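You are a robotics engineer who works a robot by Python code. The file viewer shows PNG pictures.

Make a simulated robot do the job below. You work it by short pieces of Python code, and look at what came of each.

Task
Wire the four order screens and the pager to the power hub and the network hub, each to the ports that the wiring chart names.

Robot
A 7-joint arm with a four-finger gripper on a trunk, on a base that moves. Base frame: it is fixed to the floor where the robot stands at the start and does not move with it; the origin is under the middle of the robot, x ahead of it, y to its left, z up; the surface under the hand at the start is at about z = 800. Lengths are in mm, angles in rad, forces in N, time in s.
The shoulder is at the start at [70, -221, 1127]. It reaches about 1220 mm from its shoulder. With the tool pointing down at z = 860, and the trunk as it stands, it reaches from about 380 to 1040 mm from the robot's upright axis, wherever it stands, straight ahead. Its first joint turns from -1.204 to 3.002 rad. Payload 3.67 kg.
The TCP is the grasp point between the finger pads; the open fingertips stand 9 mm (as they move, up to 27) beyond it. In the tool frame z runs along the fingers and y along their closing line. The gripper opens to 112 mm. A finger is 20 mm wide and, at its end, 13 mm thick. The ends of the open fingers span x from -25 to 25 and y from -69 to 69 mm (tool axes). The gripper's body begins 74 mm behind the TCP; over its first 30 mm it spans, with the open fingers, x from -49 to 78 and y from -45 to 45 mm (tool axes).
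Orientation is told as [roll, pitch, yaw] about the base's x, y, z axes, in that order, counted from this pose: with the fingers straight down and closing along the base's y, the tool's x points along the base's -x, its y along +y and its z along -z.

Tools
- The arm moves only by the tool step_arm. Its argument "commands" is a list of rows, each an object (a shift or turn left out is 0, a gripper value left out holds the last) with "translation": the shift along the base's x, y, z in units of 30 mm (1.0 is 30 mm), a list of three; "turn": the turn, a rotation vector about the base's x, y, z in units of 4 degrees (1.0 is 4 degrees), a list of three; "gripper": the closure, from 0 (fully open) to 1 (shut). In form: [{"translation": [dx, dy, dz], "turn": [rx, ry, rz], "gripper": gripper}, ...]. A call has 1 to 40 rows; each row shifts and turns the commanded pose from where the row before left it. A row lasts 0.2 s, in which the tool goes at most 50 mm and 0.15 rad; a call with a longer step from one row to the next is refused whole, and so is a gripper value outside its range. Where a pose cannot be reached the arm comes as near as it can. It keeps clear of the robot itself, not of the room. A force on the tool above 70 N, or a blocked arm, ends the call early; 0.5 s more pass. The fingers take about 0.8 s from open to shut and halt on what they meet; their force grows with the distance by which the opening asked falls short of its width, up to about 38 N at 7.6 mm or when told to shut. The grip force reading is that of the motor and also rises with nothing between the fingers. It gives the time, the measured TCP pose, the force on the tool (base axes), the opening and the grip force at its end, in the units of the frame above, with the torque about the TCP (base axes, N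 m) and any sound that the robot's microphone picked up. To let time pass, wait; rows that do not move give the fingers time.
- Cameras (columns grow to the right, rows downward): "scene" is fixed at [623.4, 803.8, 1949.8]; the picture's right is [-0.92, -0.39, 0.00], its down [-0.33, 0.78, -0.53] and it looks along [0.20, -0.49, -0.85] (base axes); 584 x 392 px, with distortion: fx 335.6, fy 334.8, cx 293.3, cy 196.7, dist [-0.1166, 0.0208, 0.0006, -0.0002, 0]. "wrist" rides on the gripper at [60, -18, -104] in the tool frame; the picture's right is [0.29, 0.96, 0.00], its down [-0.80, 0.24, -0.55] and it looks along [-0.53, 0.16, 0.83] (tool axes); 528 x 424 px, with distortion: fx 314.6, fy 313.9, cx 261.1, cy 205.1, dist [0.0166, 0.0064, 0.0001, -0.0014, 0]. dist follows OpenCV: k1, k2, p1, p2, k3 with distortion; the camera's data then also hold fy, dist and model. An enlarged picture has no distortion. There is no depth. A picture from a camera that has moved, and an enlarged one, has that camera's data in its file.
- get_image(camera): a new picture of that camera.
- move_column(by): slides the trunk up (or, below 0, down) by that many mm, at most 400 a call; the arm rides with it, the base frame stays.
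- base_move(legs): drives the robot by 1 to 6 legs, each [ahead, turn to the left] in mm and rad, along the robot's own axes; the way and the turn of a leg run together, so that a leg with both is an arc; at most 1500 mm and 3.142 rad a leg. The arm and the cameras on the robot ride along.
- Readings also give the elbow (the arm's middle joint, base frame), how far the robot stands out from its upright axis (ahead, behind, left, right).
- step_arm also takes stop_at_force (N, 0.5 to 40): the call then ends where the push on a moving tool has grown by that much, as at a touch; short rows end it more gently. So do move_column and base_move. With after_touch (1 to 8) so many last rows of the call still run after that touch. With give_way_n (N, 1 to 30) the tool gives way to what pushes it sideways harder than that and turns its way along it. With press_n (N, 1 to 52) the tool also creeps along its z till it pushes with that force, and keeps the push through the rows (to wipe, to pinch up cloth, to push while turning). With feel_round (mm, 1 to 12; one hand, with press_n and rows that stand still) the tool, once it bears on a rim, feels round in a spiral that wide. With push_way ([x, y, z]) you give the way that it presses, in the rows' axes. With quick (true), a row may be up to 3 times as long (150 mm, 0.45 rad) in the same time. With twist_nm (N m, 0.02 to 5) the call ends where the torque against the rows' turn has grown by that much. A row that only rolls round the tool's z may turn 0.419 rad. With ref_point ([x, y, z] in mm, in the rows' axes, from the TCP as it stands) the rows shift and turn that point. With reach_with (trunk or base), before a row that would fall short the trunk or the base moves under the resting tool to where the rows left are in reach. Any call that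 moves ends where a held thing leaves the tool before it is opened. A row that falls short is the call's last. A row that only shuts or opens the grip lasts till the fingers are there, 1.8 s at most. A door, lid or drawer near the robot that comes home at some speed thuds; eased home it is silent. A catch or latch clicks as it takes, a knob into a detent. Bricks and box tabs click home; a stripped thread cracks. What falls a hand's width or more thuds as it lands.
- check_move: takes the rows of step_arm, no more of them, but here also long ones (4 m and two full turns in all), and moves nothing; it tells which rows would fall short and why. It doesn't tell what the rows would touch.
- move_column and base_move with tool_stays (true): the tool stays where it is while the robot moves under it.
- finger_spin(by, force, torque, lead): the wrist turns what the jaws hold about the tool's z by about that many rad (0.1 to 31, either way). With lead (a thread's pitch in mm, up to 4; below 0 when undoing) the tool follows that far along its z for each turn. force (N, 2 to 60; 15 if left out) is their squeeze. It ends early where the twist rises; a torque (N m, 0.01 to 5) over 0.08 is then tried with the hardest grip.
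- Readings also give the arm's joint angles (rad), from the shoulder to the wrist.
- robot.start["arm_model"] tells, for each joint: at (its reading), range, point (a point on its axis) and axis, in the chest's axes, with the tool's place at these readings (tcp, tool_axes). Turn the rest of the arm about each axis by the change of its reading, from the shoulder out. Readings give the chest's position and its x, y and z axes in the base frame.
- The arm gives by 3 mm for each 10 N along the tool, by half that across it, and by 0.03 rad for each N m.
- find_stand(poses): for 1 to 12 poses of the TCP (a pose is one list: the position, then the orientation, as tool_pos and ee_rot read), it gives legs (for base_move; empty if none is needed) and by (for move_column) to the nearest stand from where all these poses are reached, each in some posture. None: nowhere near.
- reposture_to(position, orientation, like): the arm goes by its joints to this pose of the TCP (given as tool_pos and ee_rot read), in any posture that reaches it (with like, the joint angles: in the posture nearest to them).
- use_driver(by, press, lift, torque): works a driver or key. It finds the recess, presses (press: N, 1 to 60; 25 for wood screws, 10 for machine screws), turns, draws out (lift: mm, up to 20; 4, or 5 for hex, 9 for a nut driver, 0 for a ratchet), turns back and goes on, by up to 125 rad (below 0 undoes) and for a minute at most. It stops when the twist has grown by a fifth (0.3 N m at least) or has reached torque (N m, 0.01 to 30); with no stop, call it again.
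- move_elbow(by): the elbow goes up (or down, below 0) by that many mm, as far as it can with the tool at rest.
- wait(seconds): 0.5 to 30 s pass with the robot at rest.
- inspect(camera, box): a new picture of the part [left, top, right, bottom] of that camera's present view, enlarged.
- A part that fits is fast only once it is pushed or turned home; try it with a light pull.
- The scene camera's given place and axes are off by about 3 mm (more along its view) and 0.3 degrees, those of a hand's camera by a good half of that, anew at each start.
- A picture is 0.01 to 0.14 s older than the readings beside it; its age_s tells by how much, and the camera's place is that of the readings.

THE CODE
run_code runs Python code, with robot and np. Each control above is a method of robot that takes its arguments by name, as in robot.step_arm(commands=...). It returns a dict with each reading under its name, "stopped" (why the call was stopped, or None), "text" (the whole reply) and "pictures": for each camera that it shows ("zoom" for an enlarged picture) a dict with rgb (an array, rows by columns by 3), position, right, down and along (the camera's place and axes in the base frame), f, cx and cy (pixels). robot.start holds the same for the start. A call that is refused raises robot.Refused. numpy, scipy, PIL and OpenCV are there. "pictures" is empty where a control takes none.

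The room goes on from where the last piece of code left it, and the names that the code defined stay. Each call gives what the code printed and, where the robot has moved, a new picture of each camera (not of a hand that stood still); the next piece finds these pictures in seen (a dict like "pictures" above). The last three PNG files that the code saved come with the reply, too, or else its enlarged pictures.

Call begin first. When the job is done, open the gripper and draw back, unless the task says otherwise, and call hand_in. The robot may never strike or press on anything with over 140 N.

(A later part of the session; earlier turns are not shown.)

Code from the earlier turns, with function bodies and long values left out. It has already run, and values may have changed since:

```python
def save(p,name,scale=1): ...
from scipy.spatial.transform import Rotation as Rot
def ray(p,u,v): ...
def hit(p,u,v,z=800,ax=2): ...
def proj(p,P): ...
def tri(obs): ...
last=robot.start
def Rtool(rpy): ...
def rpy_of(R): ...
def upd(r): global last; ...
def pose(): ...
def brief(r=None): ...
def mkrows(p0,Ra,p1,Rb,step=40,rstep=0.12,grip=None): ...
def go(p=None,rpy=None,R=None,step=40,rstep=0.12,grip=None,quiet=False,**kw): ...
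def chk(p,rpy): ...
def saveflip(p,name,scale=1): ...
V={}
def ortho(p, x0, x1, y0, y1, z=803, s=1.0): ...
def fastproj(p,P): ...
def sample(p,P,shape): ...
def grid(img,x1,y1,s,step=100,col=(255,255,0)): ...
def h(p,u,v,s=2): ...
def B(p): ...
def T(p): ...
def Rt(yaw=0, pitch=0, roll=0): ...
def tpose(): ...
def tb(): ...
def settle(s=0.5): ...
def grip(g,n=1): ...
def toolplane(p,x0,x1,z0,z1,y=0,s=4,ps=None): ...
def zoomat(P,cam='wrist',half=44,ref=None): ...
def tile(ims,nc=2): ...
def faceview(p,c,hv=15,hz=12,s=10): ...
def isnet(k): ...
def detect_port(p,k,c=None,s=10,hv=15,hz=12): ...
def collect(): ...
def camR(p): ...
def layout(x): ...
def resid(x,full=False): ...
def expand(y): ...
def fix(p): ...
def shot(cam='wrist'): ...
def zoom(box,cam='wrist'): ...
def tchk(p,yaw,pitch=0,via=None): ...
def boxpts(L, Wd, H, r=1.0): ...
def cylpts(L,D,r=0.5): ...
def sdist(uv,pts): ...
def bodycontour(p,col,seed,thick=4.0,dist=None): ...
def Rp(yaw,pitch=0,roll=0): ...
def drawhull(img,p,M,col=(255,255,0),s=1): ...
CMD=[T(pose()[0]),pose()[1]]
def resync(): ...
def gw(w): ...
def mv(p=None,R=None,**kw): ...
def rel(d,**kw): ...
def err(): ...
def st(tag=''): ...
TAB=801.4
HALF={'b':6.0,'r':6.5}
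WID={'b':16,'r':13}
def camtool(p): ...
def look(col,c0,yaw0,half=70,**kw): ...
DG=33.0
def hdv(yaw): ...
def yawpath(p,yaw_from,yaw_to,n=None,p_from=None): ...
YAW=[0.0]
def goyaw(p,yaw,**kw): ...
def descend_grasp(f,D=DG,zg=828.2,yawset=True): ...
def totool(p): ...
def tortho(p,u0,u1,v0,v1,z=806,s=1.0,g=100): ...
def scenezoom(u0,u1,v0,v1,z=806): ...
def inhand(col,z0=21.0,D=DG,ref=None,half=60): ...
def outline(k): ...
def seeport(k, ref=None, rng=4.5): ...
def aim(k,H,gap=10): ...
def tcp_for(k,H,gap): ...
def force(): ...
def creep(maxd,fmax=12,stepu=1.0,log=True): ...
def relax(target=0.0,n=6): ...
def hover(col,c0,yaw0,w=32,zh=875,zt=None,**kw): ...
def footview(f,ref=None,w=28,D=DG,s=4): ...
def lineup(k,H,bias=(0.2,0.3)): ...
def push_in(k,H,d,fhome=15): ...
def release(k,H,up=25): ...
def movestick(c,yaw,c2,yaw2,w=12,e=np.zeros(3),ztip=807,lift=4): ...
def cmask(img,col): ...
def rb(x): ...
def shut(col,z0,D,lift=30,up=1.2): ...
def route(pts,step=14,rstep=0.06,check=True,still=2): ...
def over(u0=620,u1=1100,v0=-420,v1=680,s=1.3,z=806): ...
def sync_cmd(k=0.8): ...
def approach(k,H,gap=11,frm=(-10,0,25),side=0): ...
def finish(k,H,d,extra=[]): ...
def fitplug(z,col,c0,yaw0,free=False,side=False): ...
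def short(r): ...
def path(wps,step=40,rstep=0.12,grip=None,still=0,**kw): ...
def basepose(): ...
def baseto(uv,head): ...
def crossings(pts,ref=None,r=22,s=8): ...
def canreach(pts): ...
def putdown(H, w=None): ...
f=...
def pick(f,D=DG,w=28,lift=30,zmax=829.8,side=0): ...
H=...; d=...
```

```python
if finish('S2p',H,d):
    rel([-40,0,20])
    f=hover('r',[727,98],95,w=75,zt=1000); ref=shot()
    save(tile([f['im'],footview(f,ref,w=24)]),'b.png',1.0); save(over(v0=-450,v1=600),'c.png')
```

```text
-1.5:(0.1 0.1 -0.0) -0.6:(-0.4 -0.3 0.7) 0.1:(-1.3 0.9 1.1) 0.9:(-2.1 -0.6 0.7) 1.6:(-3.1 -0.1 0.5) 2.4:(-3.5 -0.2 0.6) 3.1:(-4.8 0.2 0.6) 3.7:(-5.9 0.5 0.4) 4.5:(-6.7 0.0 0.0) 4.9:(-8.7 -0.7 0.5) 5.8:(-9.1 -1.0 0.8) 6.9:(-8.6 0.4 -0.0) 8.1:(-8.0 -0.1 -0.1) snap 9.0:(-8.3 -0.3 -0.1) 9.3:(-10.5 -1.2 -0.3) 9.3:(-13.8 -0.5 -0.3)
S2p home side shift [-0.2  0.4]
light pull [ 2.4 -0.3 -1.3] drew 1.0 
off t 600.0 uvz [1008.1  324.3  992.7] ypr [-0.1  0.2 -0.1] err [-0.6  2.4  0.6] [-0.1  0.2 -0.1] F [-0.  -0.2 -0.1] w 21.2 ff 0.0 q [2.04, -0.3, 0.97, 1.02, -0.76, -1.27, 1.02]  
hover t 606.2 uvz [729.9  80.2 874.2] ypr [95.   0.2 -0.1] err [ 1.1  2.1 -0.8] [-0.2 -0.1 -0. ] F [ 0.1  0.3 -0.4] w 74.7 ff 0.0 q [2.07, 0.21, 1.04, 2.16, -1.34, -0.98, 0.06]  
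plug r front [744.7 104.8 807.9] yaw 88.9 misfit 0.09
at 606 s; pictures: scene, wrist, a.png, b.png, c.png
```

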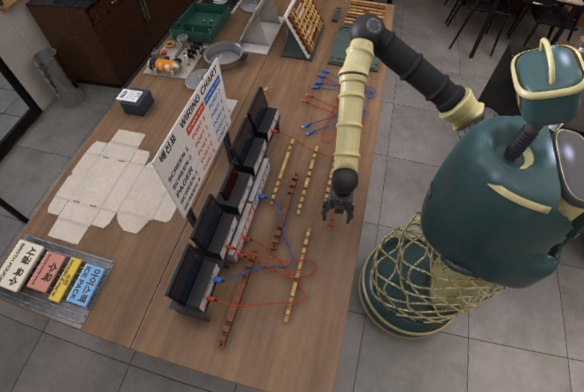

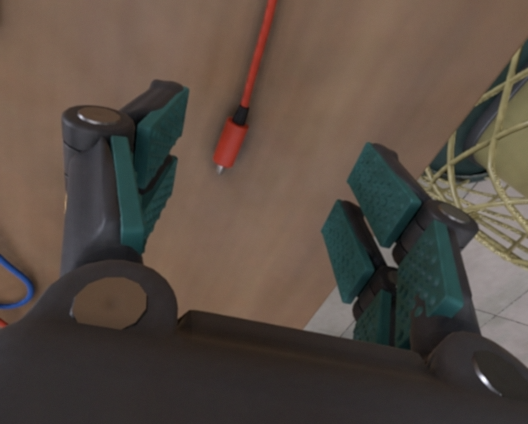

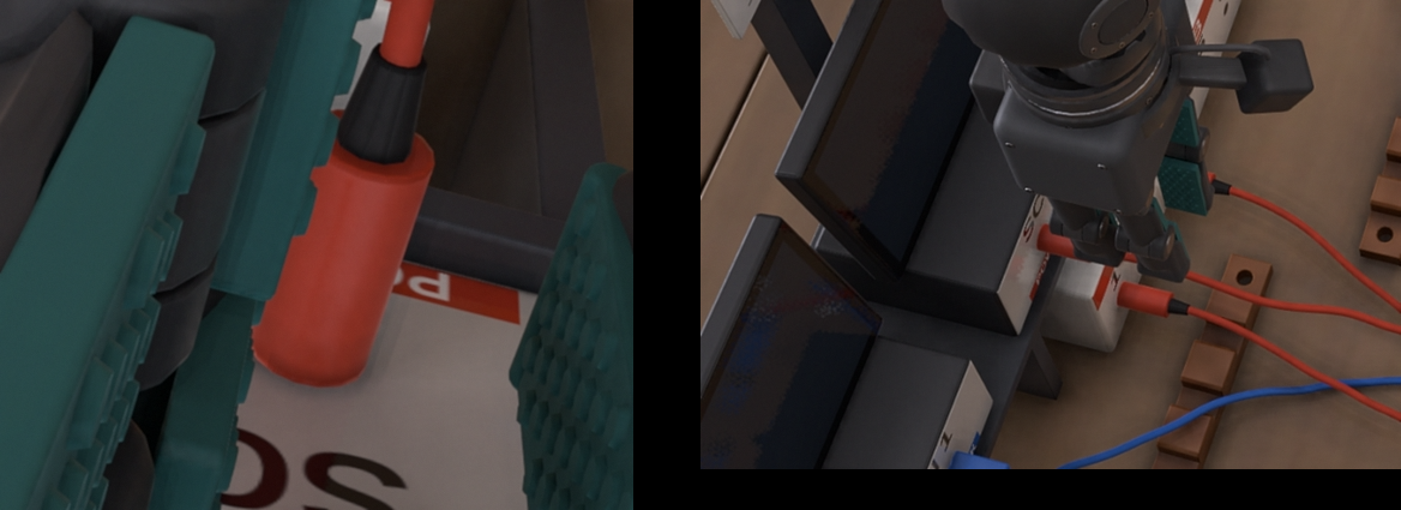

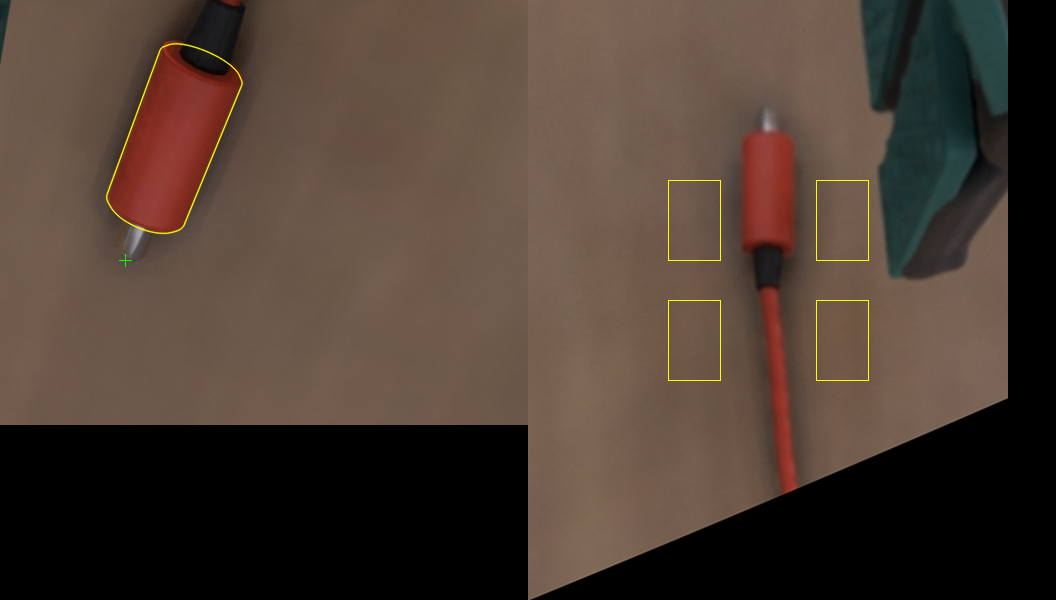

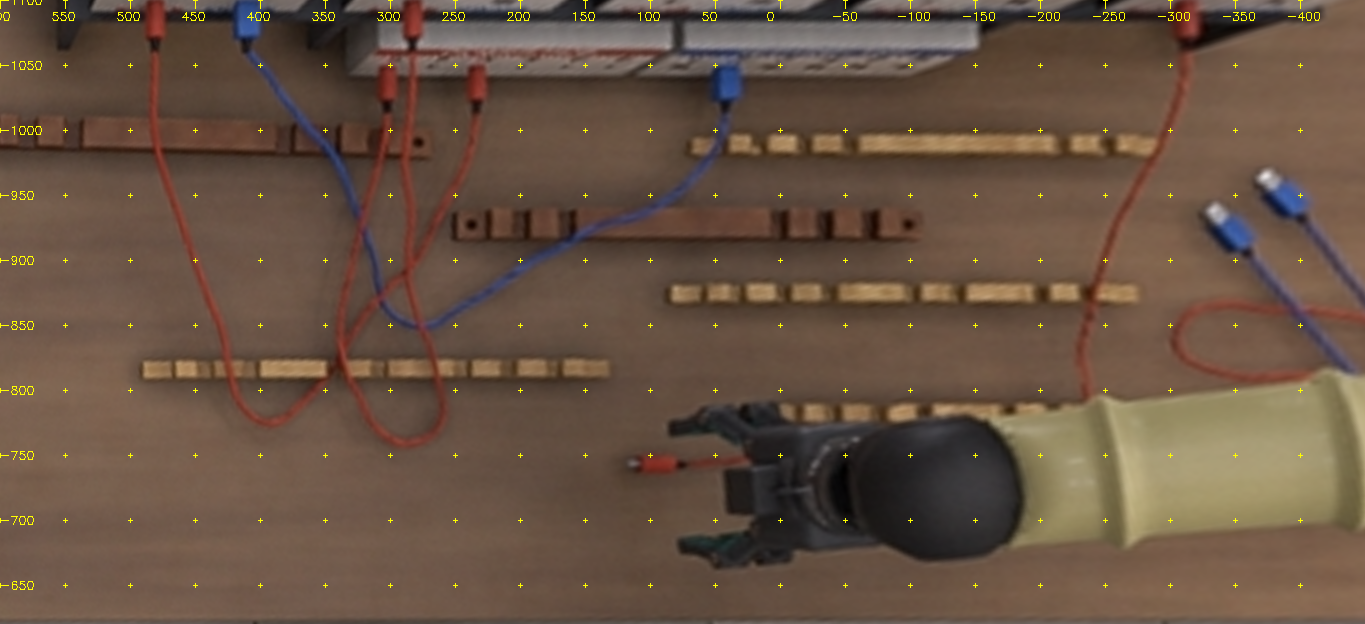

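```python
H=pick(f,w=26,lift=25)
if H:
    route([([745,-60,970],90),([750,-180,1110],90),([810,-200,1220],90),([880,-180,1280],80),([885,-10,1100],60),([915,125,960],20),([965,171,895],0)],step=14)
    if approach('P5',H,side=-2,frm=(-6,0,25)):
        d,H,ims=lineup('P5',H,bias=(0,0.4)); save(tile(ims,3),'a.png',1.0)
```

```text
plug r front [745.  102.8 807.9] yaw 88.8 misfit 0.14 
fine [-0.1 -2.2  0. ]
touch at 827.0 826.8 True F [ 0.4 -1.5  1.1]
shut t 614.1 uvz [744.4  68.8 828.6] ypr [89.   0.2  0.2] err [ 0.7 -1.   0.6] [ 0.   0.1 -0. ] F [-0.1 -0.3  0. ] w 12.8 ff 37.3 q [2.02, 0.2, 0.97, 2.14, -1.41, -0.93, 0.16]  
in hand [-36.   -0.7  20.4   0.5  -0.1   0. ] tip [-45.5  -0.6  20.4] cost 22.0 200
route t 633.6 uvz [964.5 171.3 897. ] ypr [-0.1 -0.1 -0.1] err [-0.5  0.3  2. ] [-0.1 -0.1 -0.1] F [ 0.3  0.5 -0.4] w 12.8 ff 37.5 q [2.13, -0.1, 0.79, 1.5, -0.78, -0.94, 1.06]  
before P5 t 636.7 uvz [994.6 170.7 849.1] ypr [-0.2 -0.1  0.3] err [3.4 1.1 0.4] [ 0.3 -0.1 -0.2] F [ 0.4  0.  -0.1] w 12.8 ff 37.4 q [2.05, -0.12, 0.77, 1.42, -0.8, -0.92, 1.03]  
in hand [-36.   -0.8  20.4   0.4  -0.1   0. ] tip [-45.5  -0.7  20.4] cost 22.3 201
P5 seen off [ 0.  -0.7 -2.2] q 0.61 port-tip [8.97 1.32 0.81] tool [992.7 169.7 847.2] [994.6 170.7 849.1]
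P5 seen off [ 0.   1.1 -1.9] q 0.49 port-tip [ 9.04  0.17 -0.86] tool [992.8 172.6 849.1] [994.  171.7 849.7]
P5 seen off [0.  0.3 0.3] q 0.53 port-tip [9.08 0.19 0.97] tool [993.6 171.9 848.3] [992.  172.1 848.3]
P5 seen off [ 0.   1.5 -1.1] q 0.48 port-tip [ 8.64 -0.08  0.11] tool [993.3 173.3 848.5] [994.1 171.4 849.4]
at 639 s; pictures: scene, wrist, a.png
```

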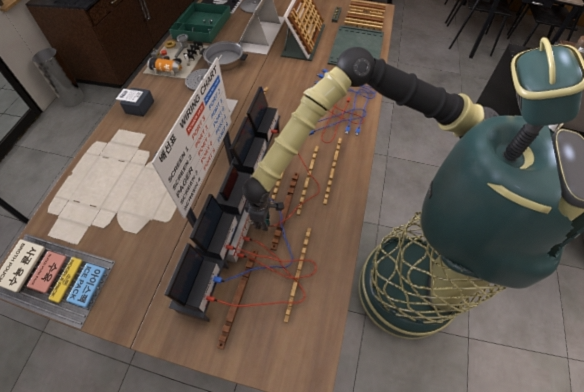

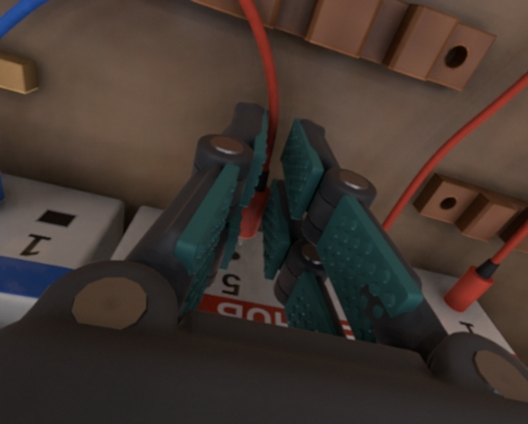

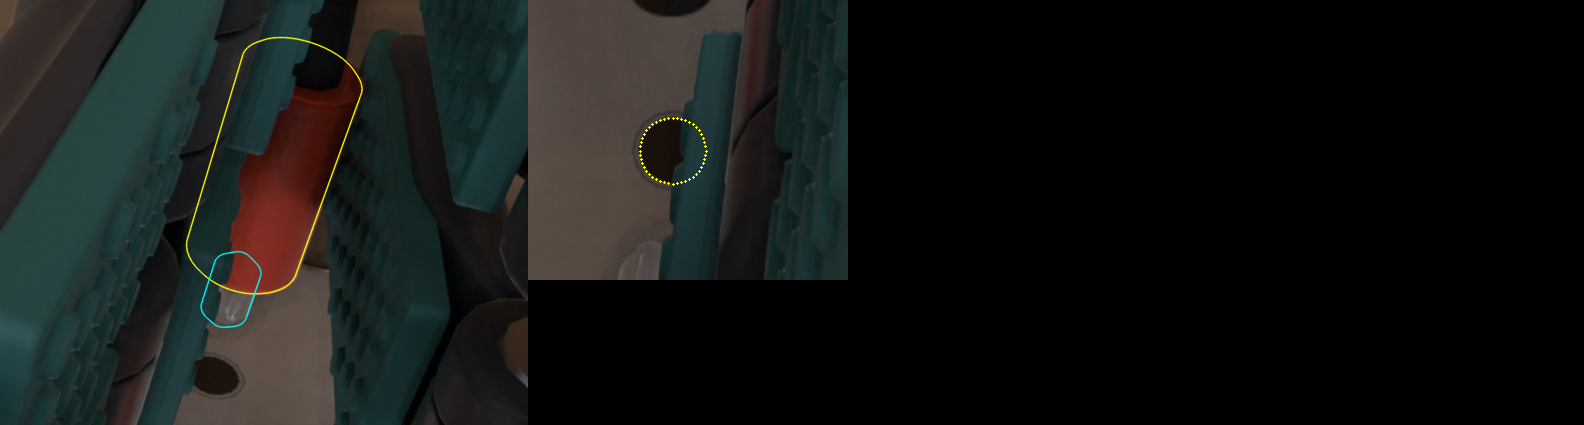

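```python
if finish('P5',H,d):
    rel([-40,0,90])
    goyaw([760,-560,1120],0,grip=0,still=3); st(); ref=shot(); V['pile']=ref
    z=zoom([60,0,440,270]); save(tortho(z,630,1020,-880,-290,z=804,s=2.4,g=50),'b.png')
    save(over(v0=-450,v1=600),'c.png')
```

```text
-1.5:(0.2 0.1 0.1) -0.5:(0.0 0.0 -0.2) 0.5:(0.2 0.0 -0.2) 1.2:(-1.1 -0.8 1.3) 1.9:(-2.0 -0.8 0.8) 2.6:(-2.8 -0.6 -1.4) 3.3:(-4.0 -1.1 -1.0) 4.1:(-4.8 0.2 -0.8) 4.8:(-5.7 -0.1 0.3) 5.3:(-7.5 0.3 0.8) 5.9:(-8.6 -0.2 0.9) 7.1:(-8.0 -0.4 0.6) 8.1:(-7.8 -0.4 0.4) 9.1:(-7.9 1.8 -2.0) snap 9.8:(-9.0 -0.1 -0.1) 10.2:(-10.9 -0.8 0.5) 10.3:(-13.9 0.3 0.4)
P5 home side shift [-0.  -0.1]
light pull [ 2.3  1.2 -0.2] drew 1.6 
off t 670.3 uvz [984.  174.5 900.3] ypr [0.2 0.1 0.2] err [1.2 2.9 0.7] [0.2 0.1 0.2] F [-0.3 -0.1 -0. ] w 21.1 ff 0.1 q [2.12, -0.1, 0.8, 1.44, -0.77, -0.97, 1.02]  
 t 676.3 uvz [ 762.2 -557.6 1118.9] ypr [0.2 0.2 0.2] err [ 2.2  2.4 -1.1] [0.2 0.2 0.2] F [-0.5 -0.7 -0.1] w 111.9 ff 0.1 q [2.92, 1.4, 0.54, 1.98, -1.27, -1.79, 0.47]
at 676 s; pictures: scene, wrist, a.png, b.png, c.png
```

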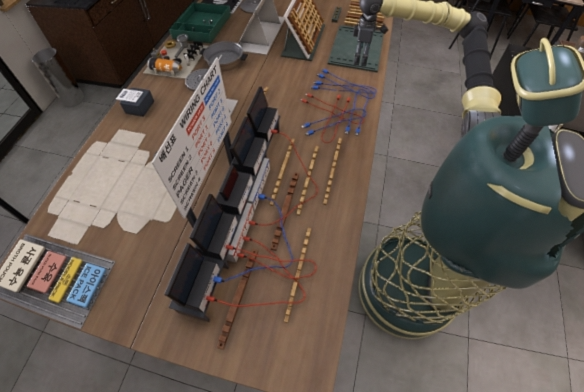

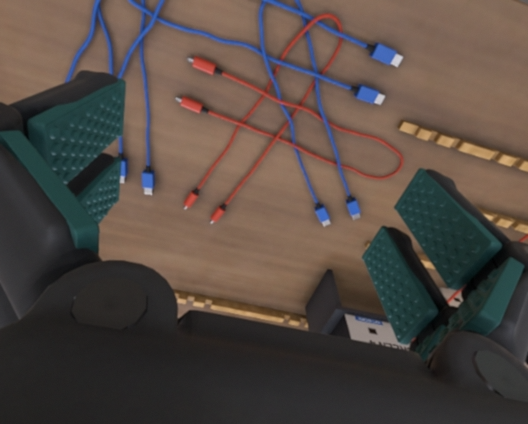

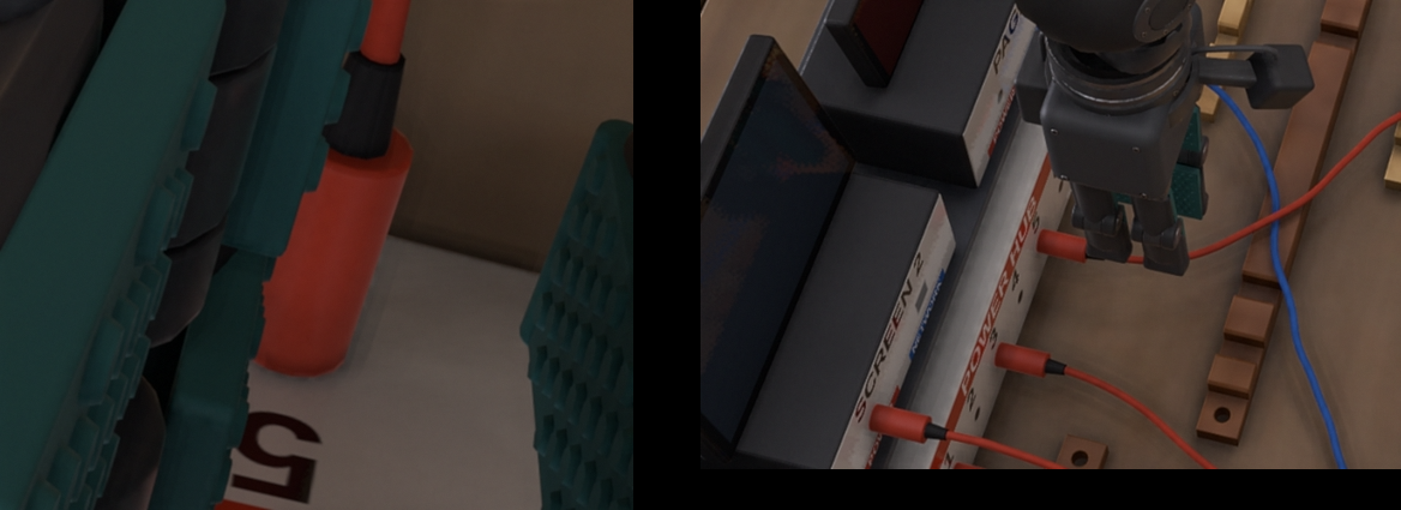

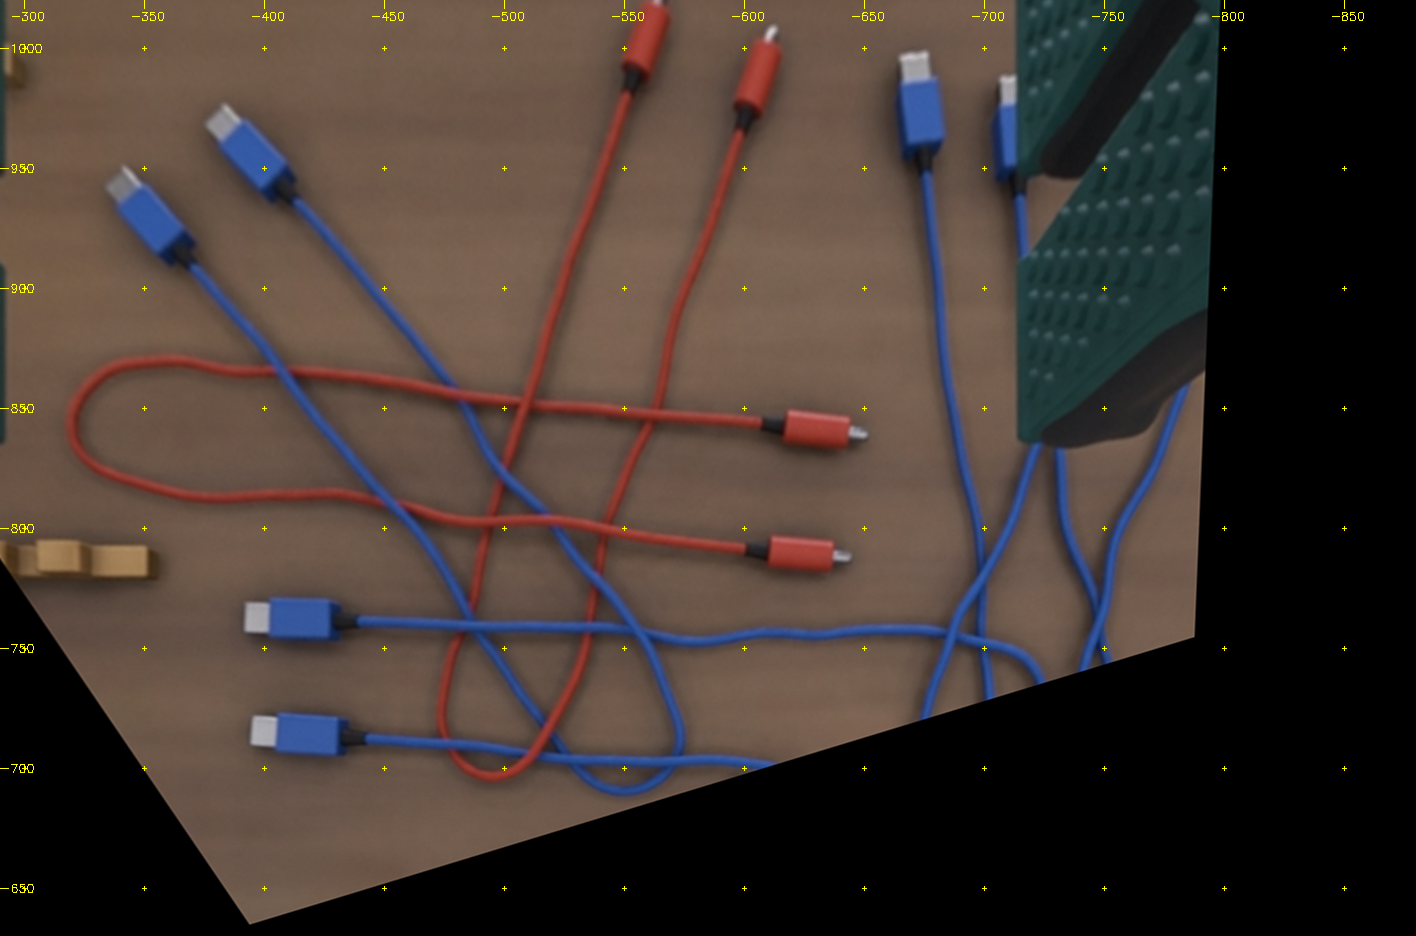

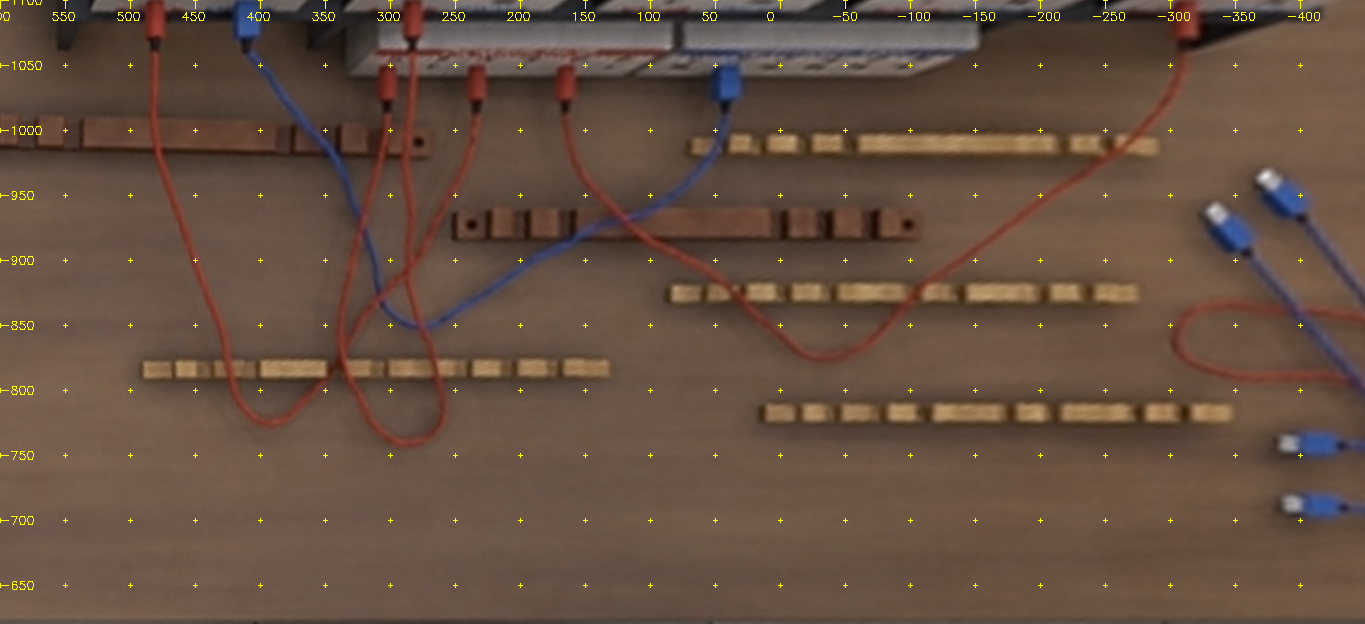

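```python
goyaw([690,-610,1100],0,still=3); st(); ref=shot(); V['pile2']=ref
def mosaic(u0,u1,v0,v1,s=5,cell=90,z=805,ref=None,g=50):
    ref=ref or shot(); out=np.zeros((int((u1-u0)*s),int((v1-v0)*s),3),np.uint8)
    for a in np.arange(u1,u0,-cell):
        for b in np.arange(v1,v0,-cell):
            a0=max(a-cell,u0); b0=max(b-cell,v0)
            c=fastproj(ref,np.array([B([x,y,z]) for x in(a,a0) for y in(b,b0)])); lo=np.clip(c.min(0)-2,0,[520,416]); hi=np.clip(c.max(0)+2,[8,8],[528,424])
            if (hi-lo).min()<5: continue
            im=tortho(zoom([*lo,*hi]),a0,a,b0,b,z=z,s=s,g=0)
            r,cc=int((u1-a)*s),int((v1-b)*s); out[r:r+im.shape[0],cc:cc+im.shape[1]]=im[:out.shape[0]-r,:out.shape[1]-cc]
    return grid(out,u1,v1,s,g) if g else out
save(mosaic(675,885,-600,-390,s=6,cell=105,ref=ref),'a.png')
goyaw([690,-690,1100],0,still=3); ref=shot(); V['pile3']=ref
save(mosaic(655,895,-810,-650,s=5.5,cell=120,ref=ref),'b.png')
save(tortho(zoom([60,0,440,270]),630,1020,-900,-400,z=804,s=2.4,g=50),'c.png')
```

```text
t 679.0 uvz [ 690.7 -606.2 1099.3] ypr [0.2 0.2 0.3] err [ 0.7  3.8 -0.7] [0.3 0.2 0.2] F [-0.1 -0.2 -0.1] w 111.9 ff 0.0 q [2.6, 1.67, 1.0, 2.06, -1.42, -2.01, 0.42]
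at 681 s; pictures: scene, wrist, a.png, b.png, c.png
```

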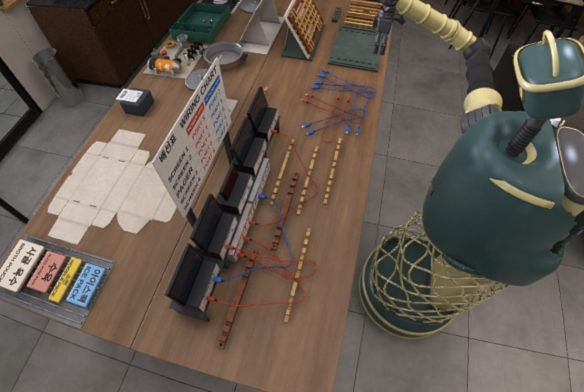

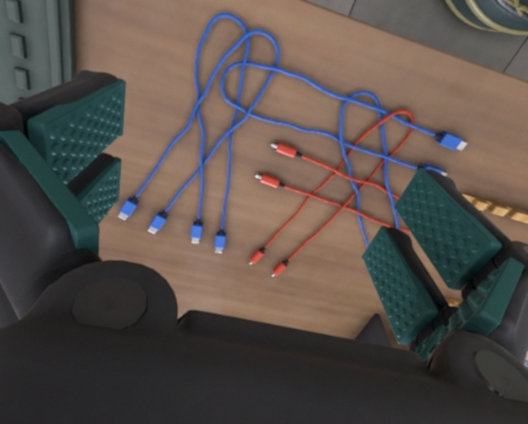

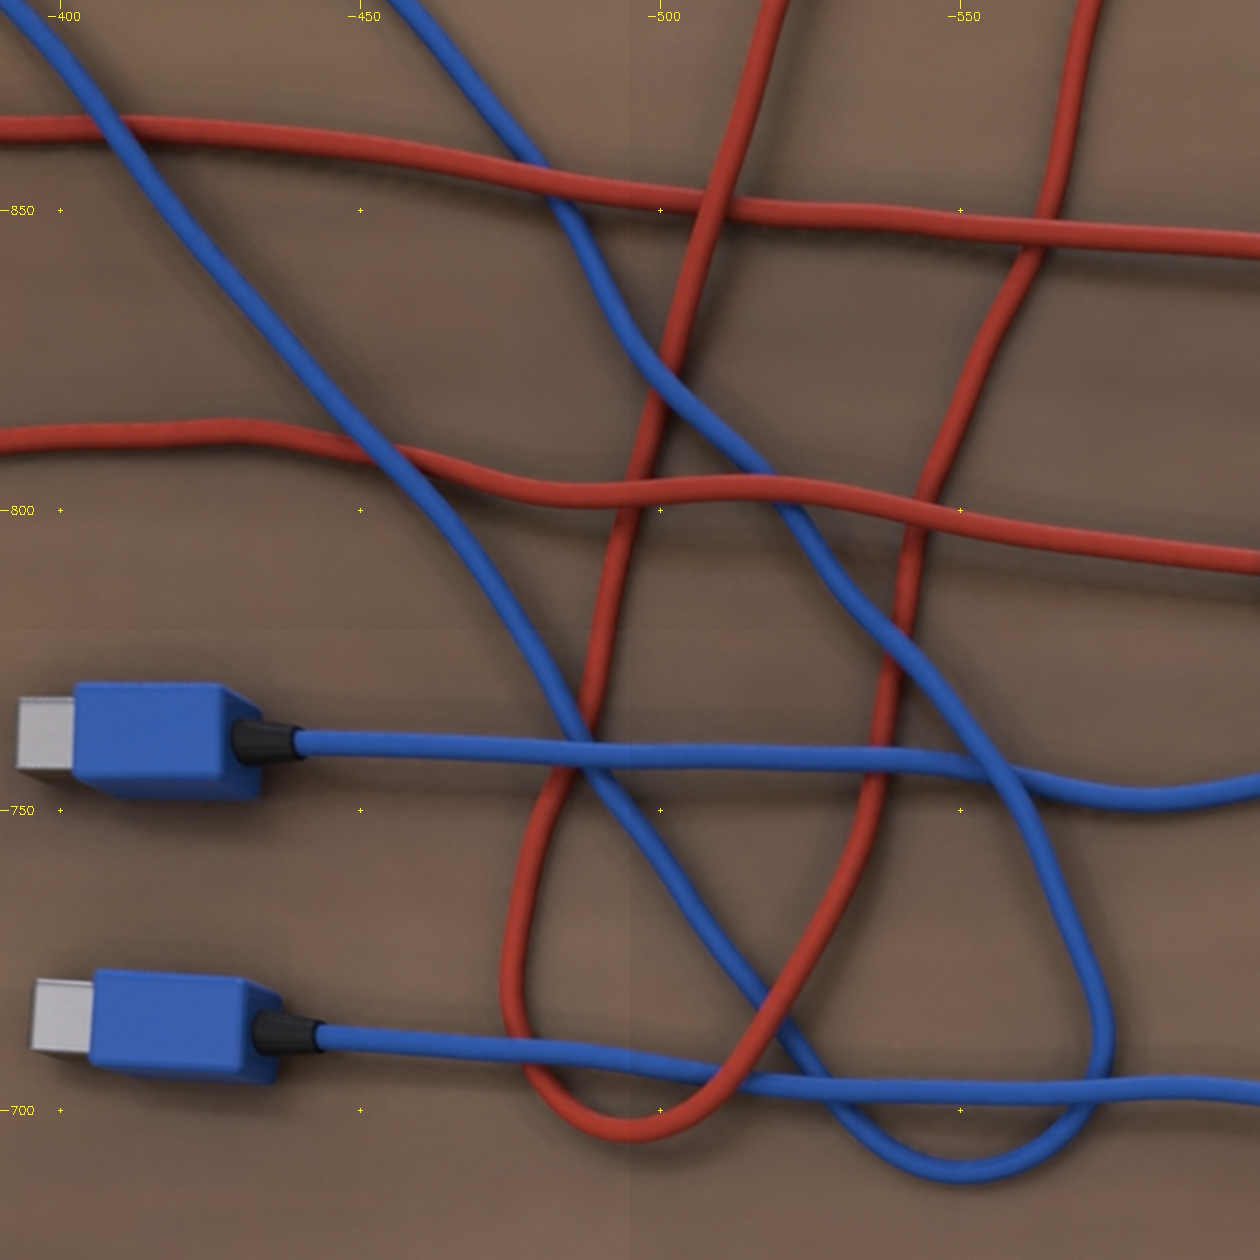

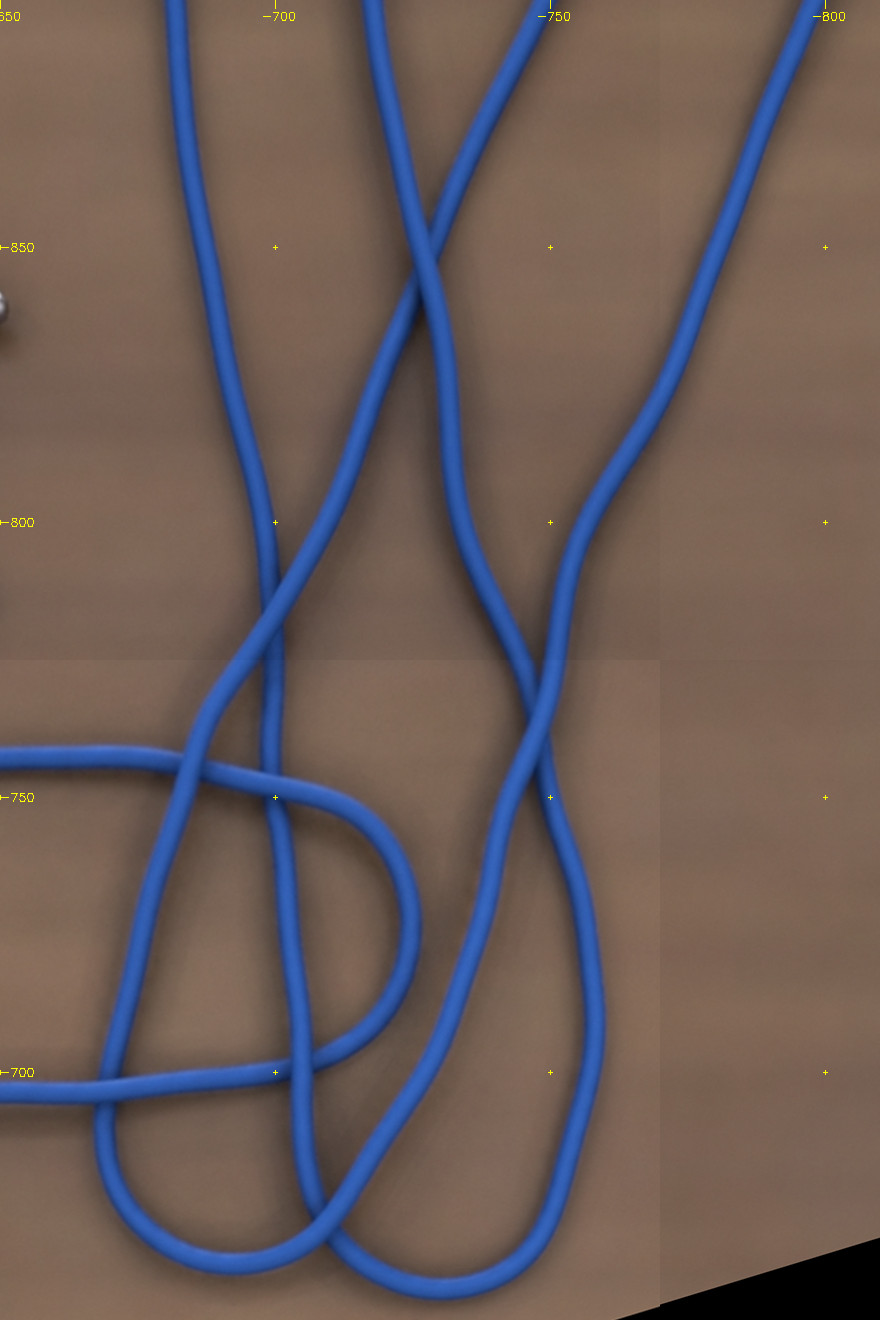

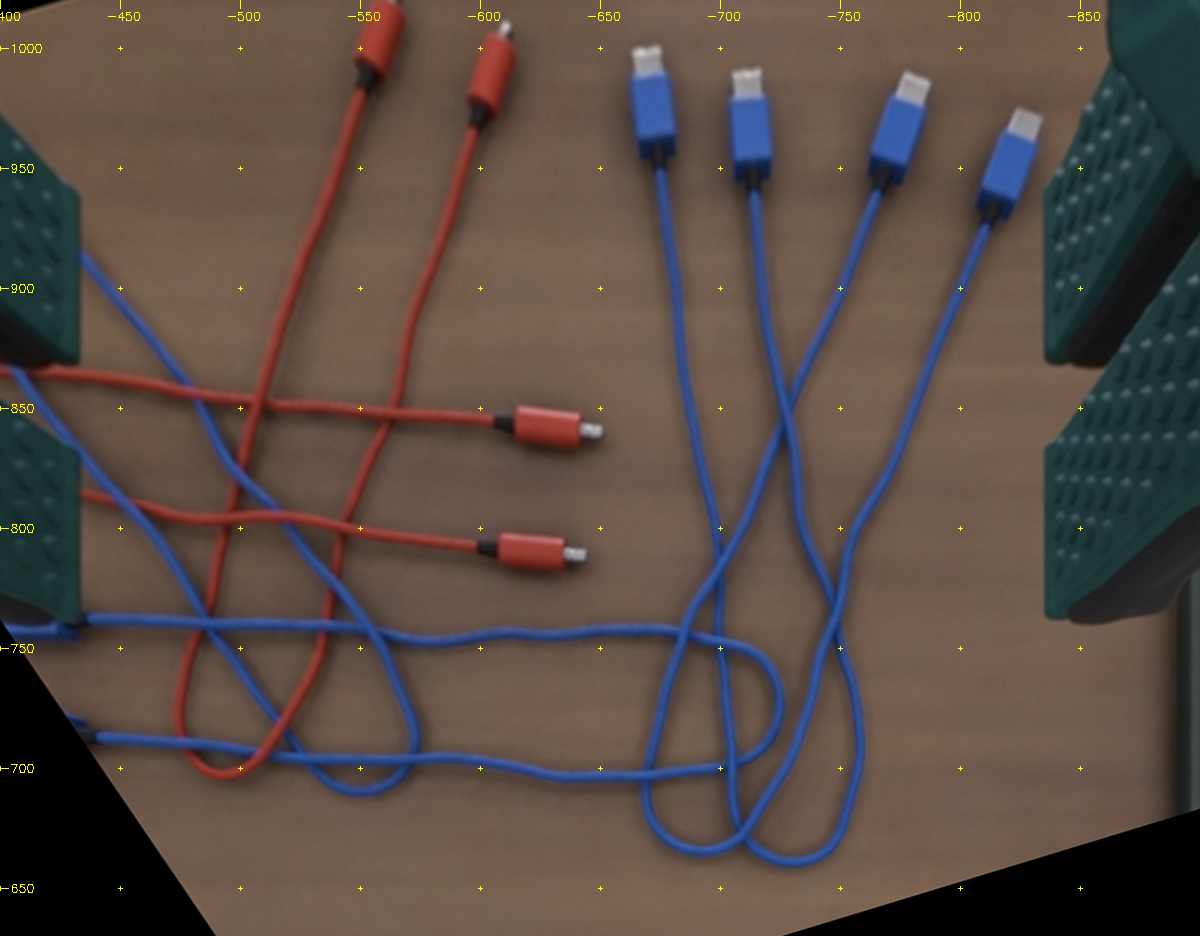

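```python
r=upd(robot.move_column(by=200,tool_stays=True)); settle(); resync(); sync_cmd(1.0); st(); print(last['trunk travel left (down, up)'])
f=hover('r',[790,-621],-93,w=75,zt=960); ref=shot()
save(tile([f['im'],footview(f,ref,w=24)]),'b.png',1.0)
canreach([([800,-560,1000],-93),([820,-520,1200],-93),([850,-450,1480],-90),([700,-300,1480],0),([700,0,1480],90)])
```

```text
t 685.3 uvz [ 695.3 -687.7 1095.7] ypr [0.2 0.2 0.3] err [ 0.7 -0.2 -0.8] [ 0. -0.  0.] F [0.2 0.3 0.4] w 111.9 ff 0.0 q [2.13, 1.78, 1.07, 2.0, -1.65, -1.66, 0.2]  
[-787.0, 53.0]
hover t 690.9 uvz [ 788.8 -601.1  876.7] ypr [-93.1   0.1  -0.3] err [-2.2 -0.   1.7] [ 0.1  0.3 -0.1] F [-0.1  0.3 -0.4] w 75.0 ff 0.0 q [1.87, 1.38, 0.73, 1.84, -1.67, -1.04, 2.06]  
plug r front [ 786.9 -636.3  807.9] yaw -94.4 misfit 0.17 
19 every row is in reach
at 691 s; pictures: scene, wrist, b.png
```

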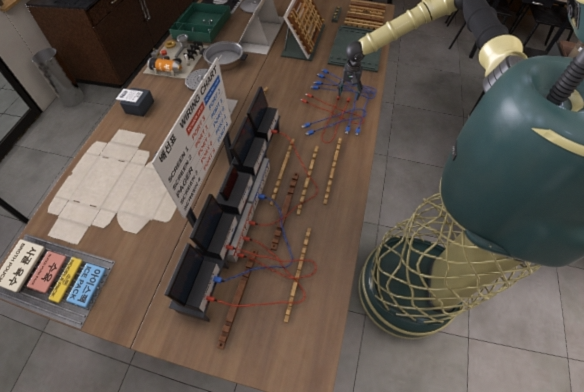

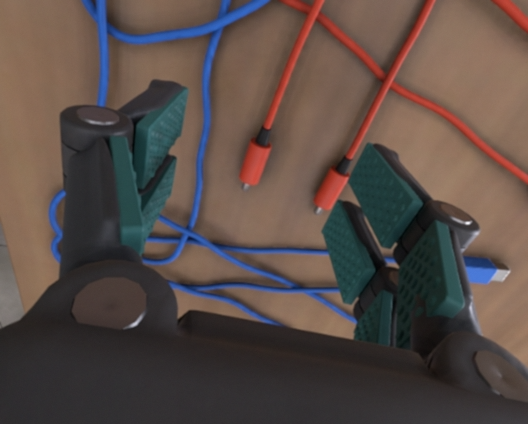

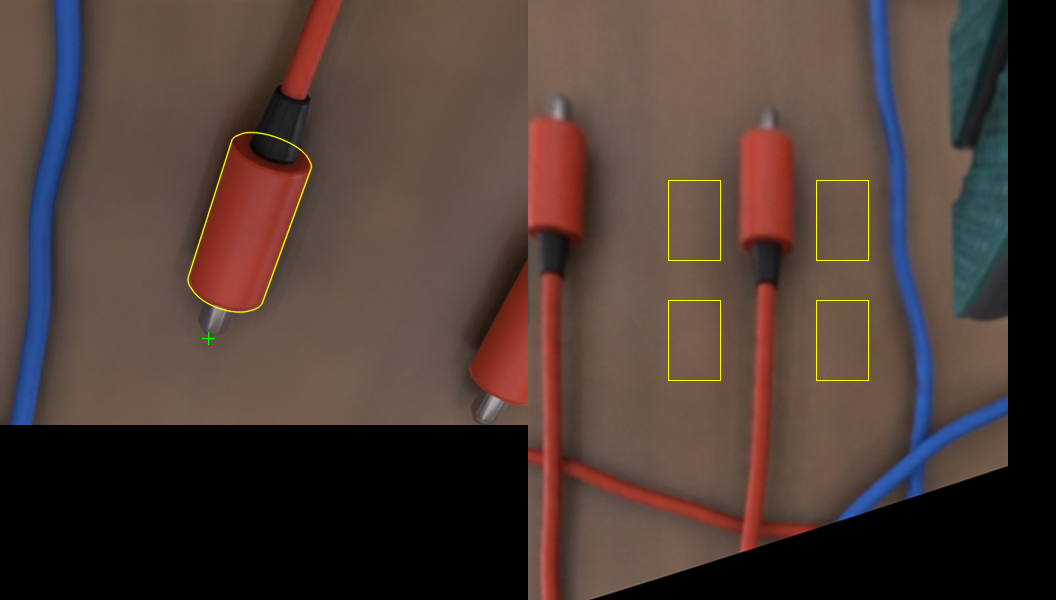

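```python
def pile(s=1.5,u0=620,u1=1060,v0=-900,v1=-260): return over(u0,u1,v0,v1,s=s)
H=pick(f,w=24,lift=25)
if H:
    route([([805,-690,980],-93)],step=10); a_=pile()
    route([([815,-720,1120],-93)],step=10); b_=pile()
    save(tile([a_,b_]),'a.png')
```

```text
plug r front [ 787.5 -634.1  807.9] yaw -94.4 misfit 0.12 
fine [-0.8  0.4  0. ]
touch at 827.2 828.0 True F [ 0.5 -0.9 -0.8]
shut t 698.9 uvz [ 787.9 -600.1  829.1] ypr [-94.3  -0.2  -0.3] err [-2.2  0.  -0.1] [0. 0. 0.] F [ 0.1 -0.1 -0. ] w 12.7 ff 37.8 q [1.8, 1.32, 0.69, 1.8, -1.67, -0.93, 2.1]  
in hand [-34.1  -0.8  20.7  -0.3   0.    0. ] tip [-43.6  -0.9  20.7] cost 15.4 187
route t 704.8 uvz [ 803.5 -689.8  979.7] ypr [-92.8   0.3   0.3] err [-1.5  0.2 -0.3] [ 0.3 -0.4  0.2] F [ 0.1 -0.1 -0.1] w 12.7 ff 38.0 q [2.08, 1.49, 0.77, 1.76, -1.59, -1.27, 1.84]  
route t 709.3 uvz [ 814.3 -720.4 1118.2] ypr [-92.9   0.3   0.2] err [-0.7 -0.4 -1.8] [ 0.3 -0.2  0.1] F [ 0.1  0.1 -0.1] w 12.7 ff 37.7 q [2.26, 1.52, 0.87, 1.73, -1.54, -1.55, 1.78]
at 709 s; pictures: scene, wrist, a.png
```

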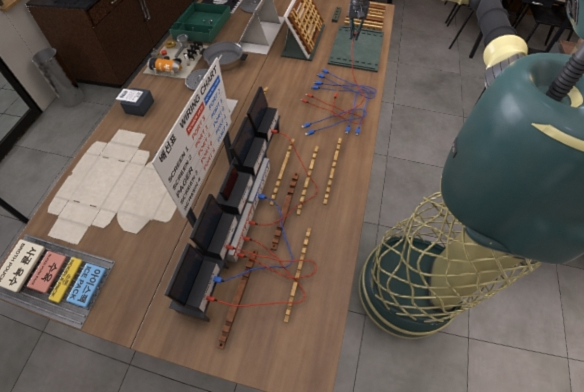

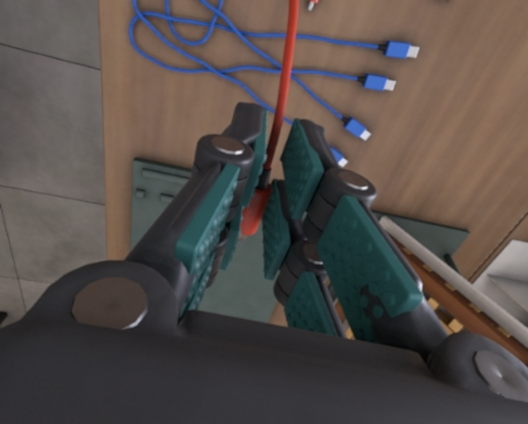

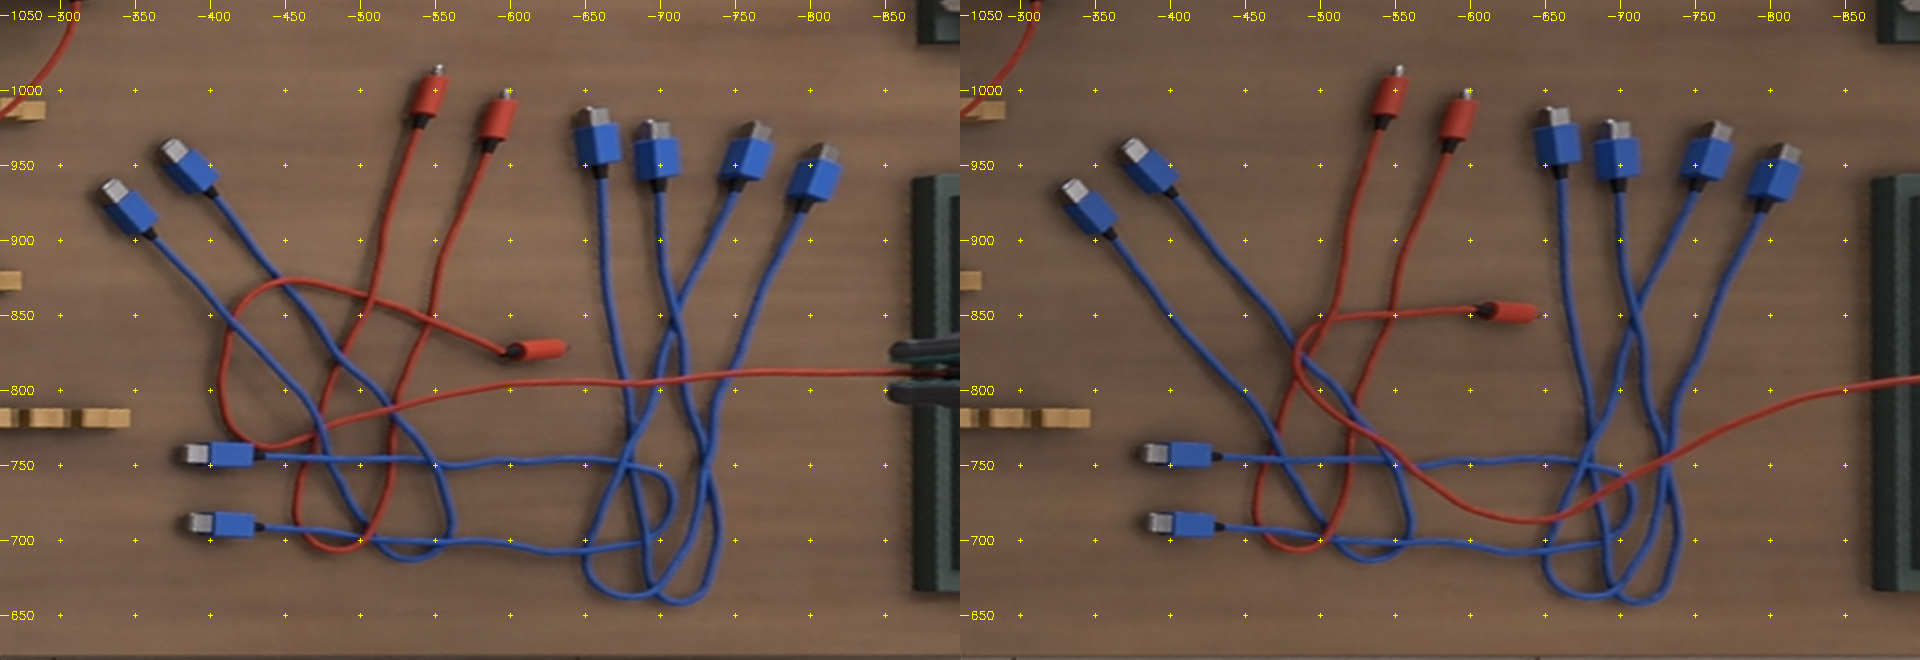

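```python
route([([860,-520,1250],-93),([900,-440,1300],-93)],step=12); a_=pile(s=1.2)
route([([900,-430,1400],-93)],step=8); b_=pile(s=1.2)
route([([900,-430,1520],-93)],step=8); c_=pile(s=1.2)
save(tile([a_,b_,c_],2),'a.png')
```

```text
route t 716.5 uvz [ 897.4 -440.3 1298.8] ypr [-93.    0.3   0.2] err [-2.6 -0.3 -1.2] [ 0.3 -0.2 -0. ] F [ 0.   0.  -0.5] w 12.4 ff 37.4 q [2.28, 1.12, 1.04, 1.84, -1.25, -1.6, 2.24]  
route t 720.0 uvz [ 899.2 -432.8 1399.9] ypr [-93.    0.3   0.2] err [-0.8 -2.8 -0.1] [ 0.3 -0.2 -0. ] F [-0.1 -0.2 -0.1] w 12.4 ff 37.4 q [2.36, 1.06, 1.11, 1.75, -1.17, -1.74, 2.23]  
route t 723.6 uvz [ 899.3 -432.6 1520.2] ypr [-93.    0.3   0.2] err [-0.7 -2.6  0.2] [ 0.3 -0.2 -0. ] F [-0.  0. -0.] w 12.4 ff 38.4 q [2.54, 0.94, 1.02, 1.59, -1.04, -1.83, 2.15]
at 724 s; pictures: scene, wrist, a.png
```

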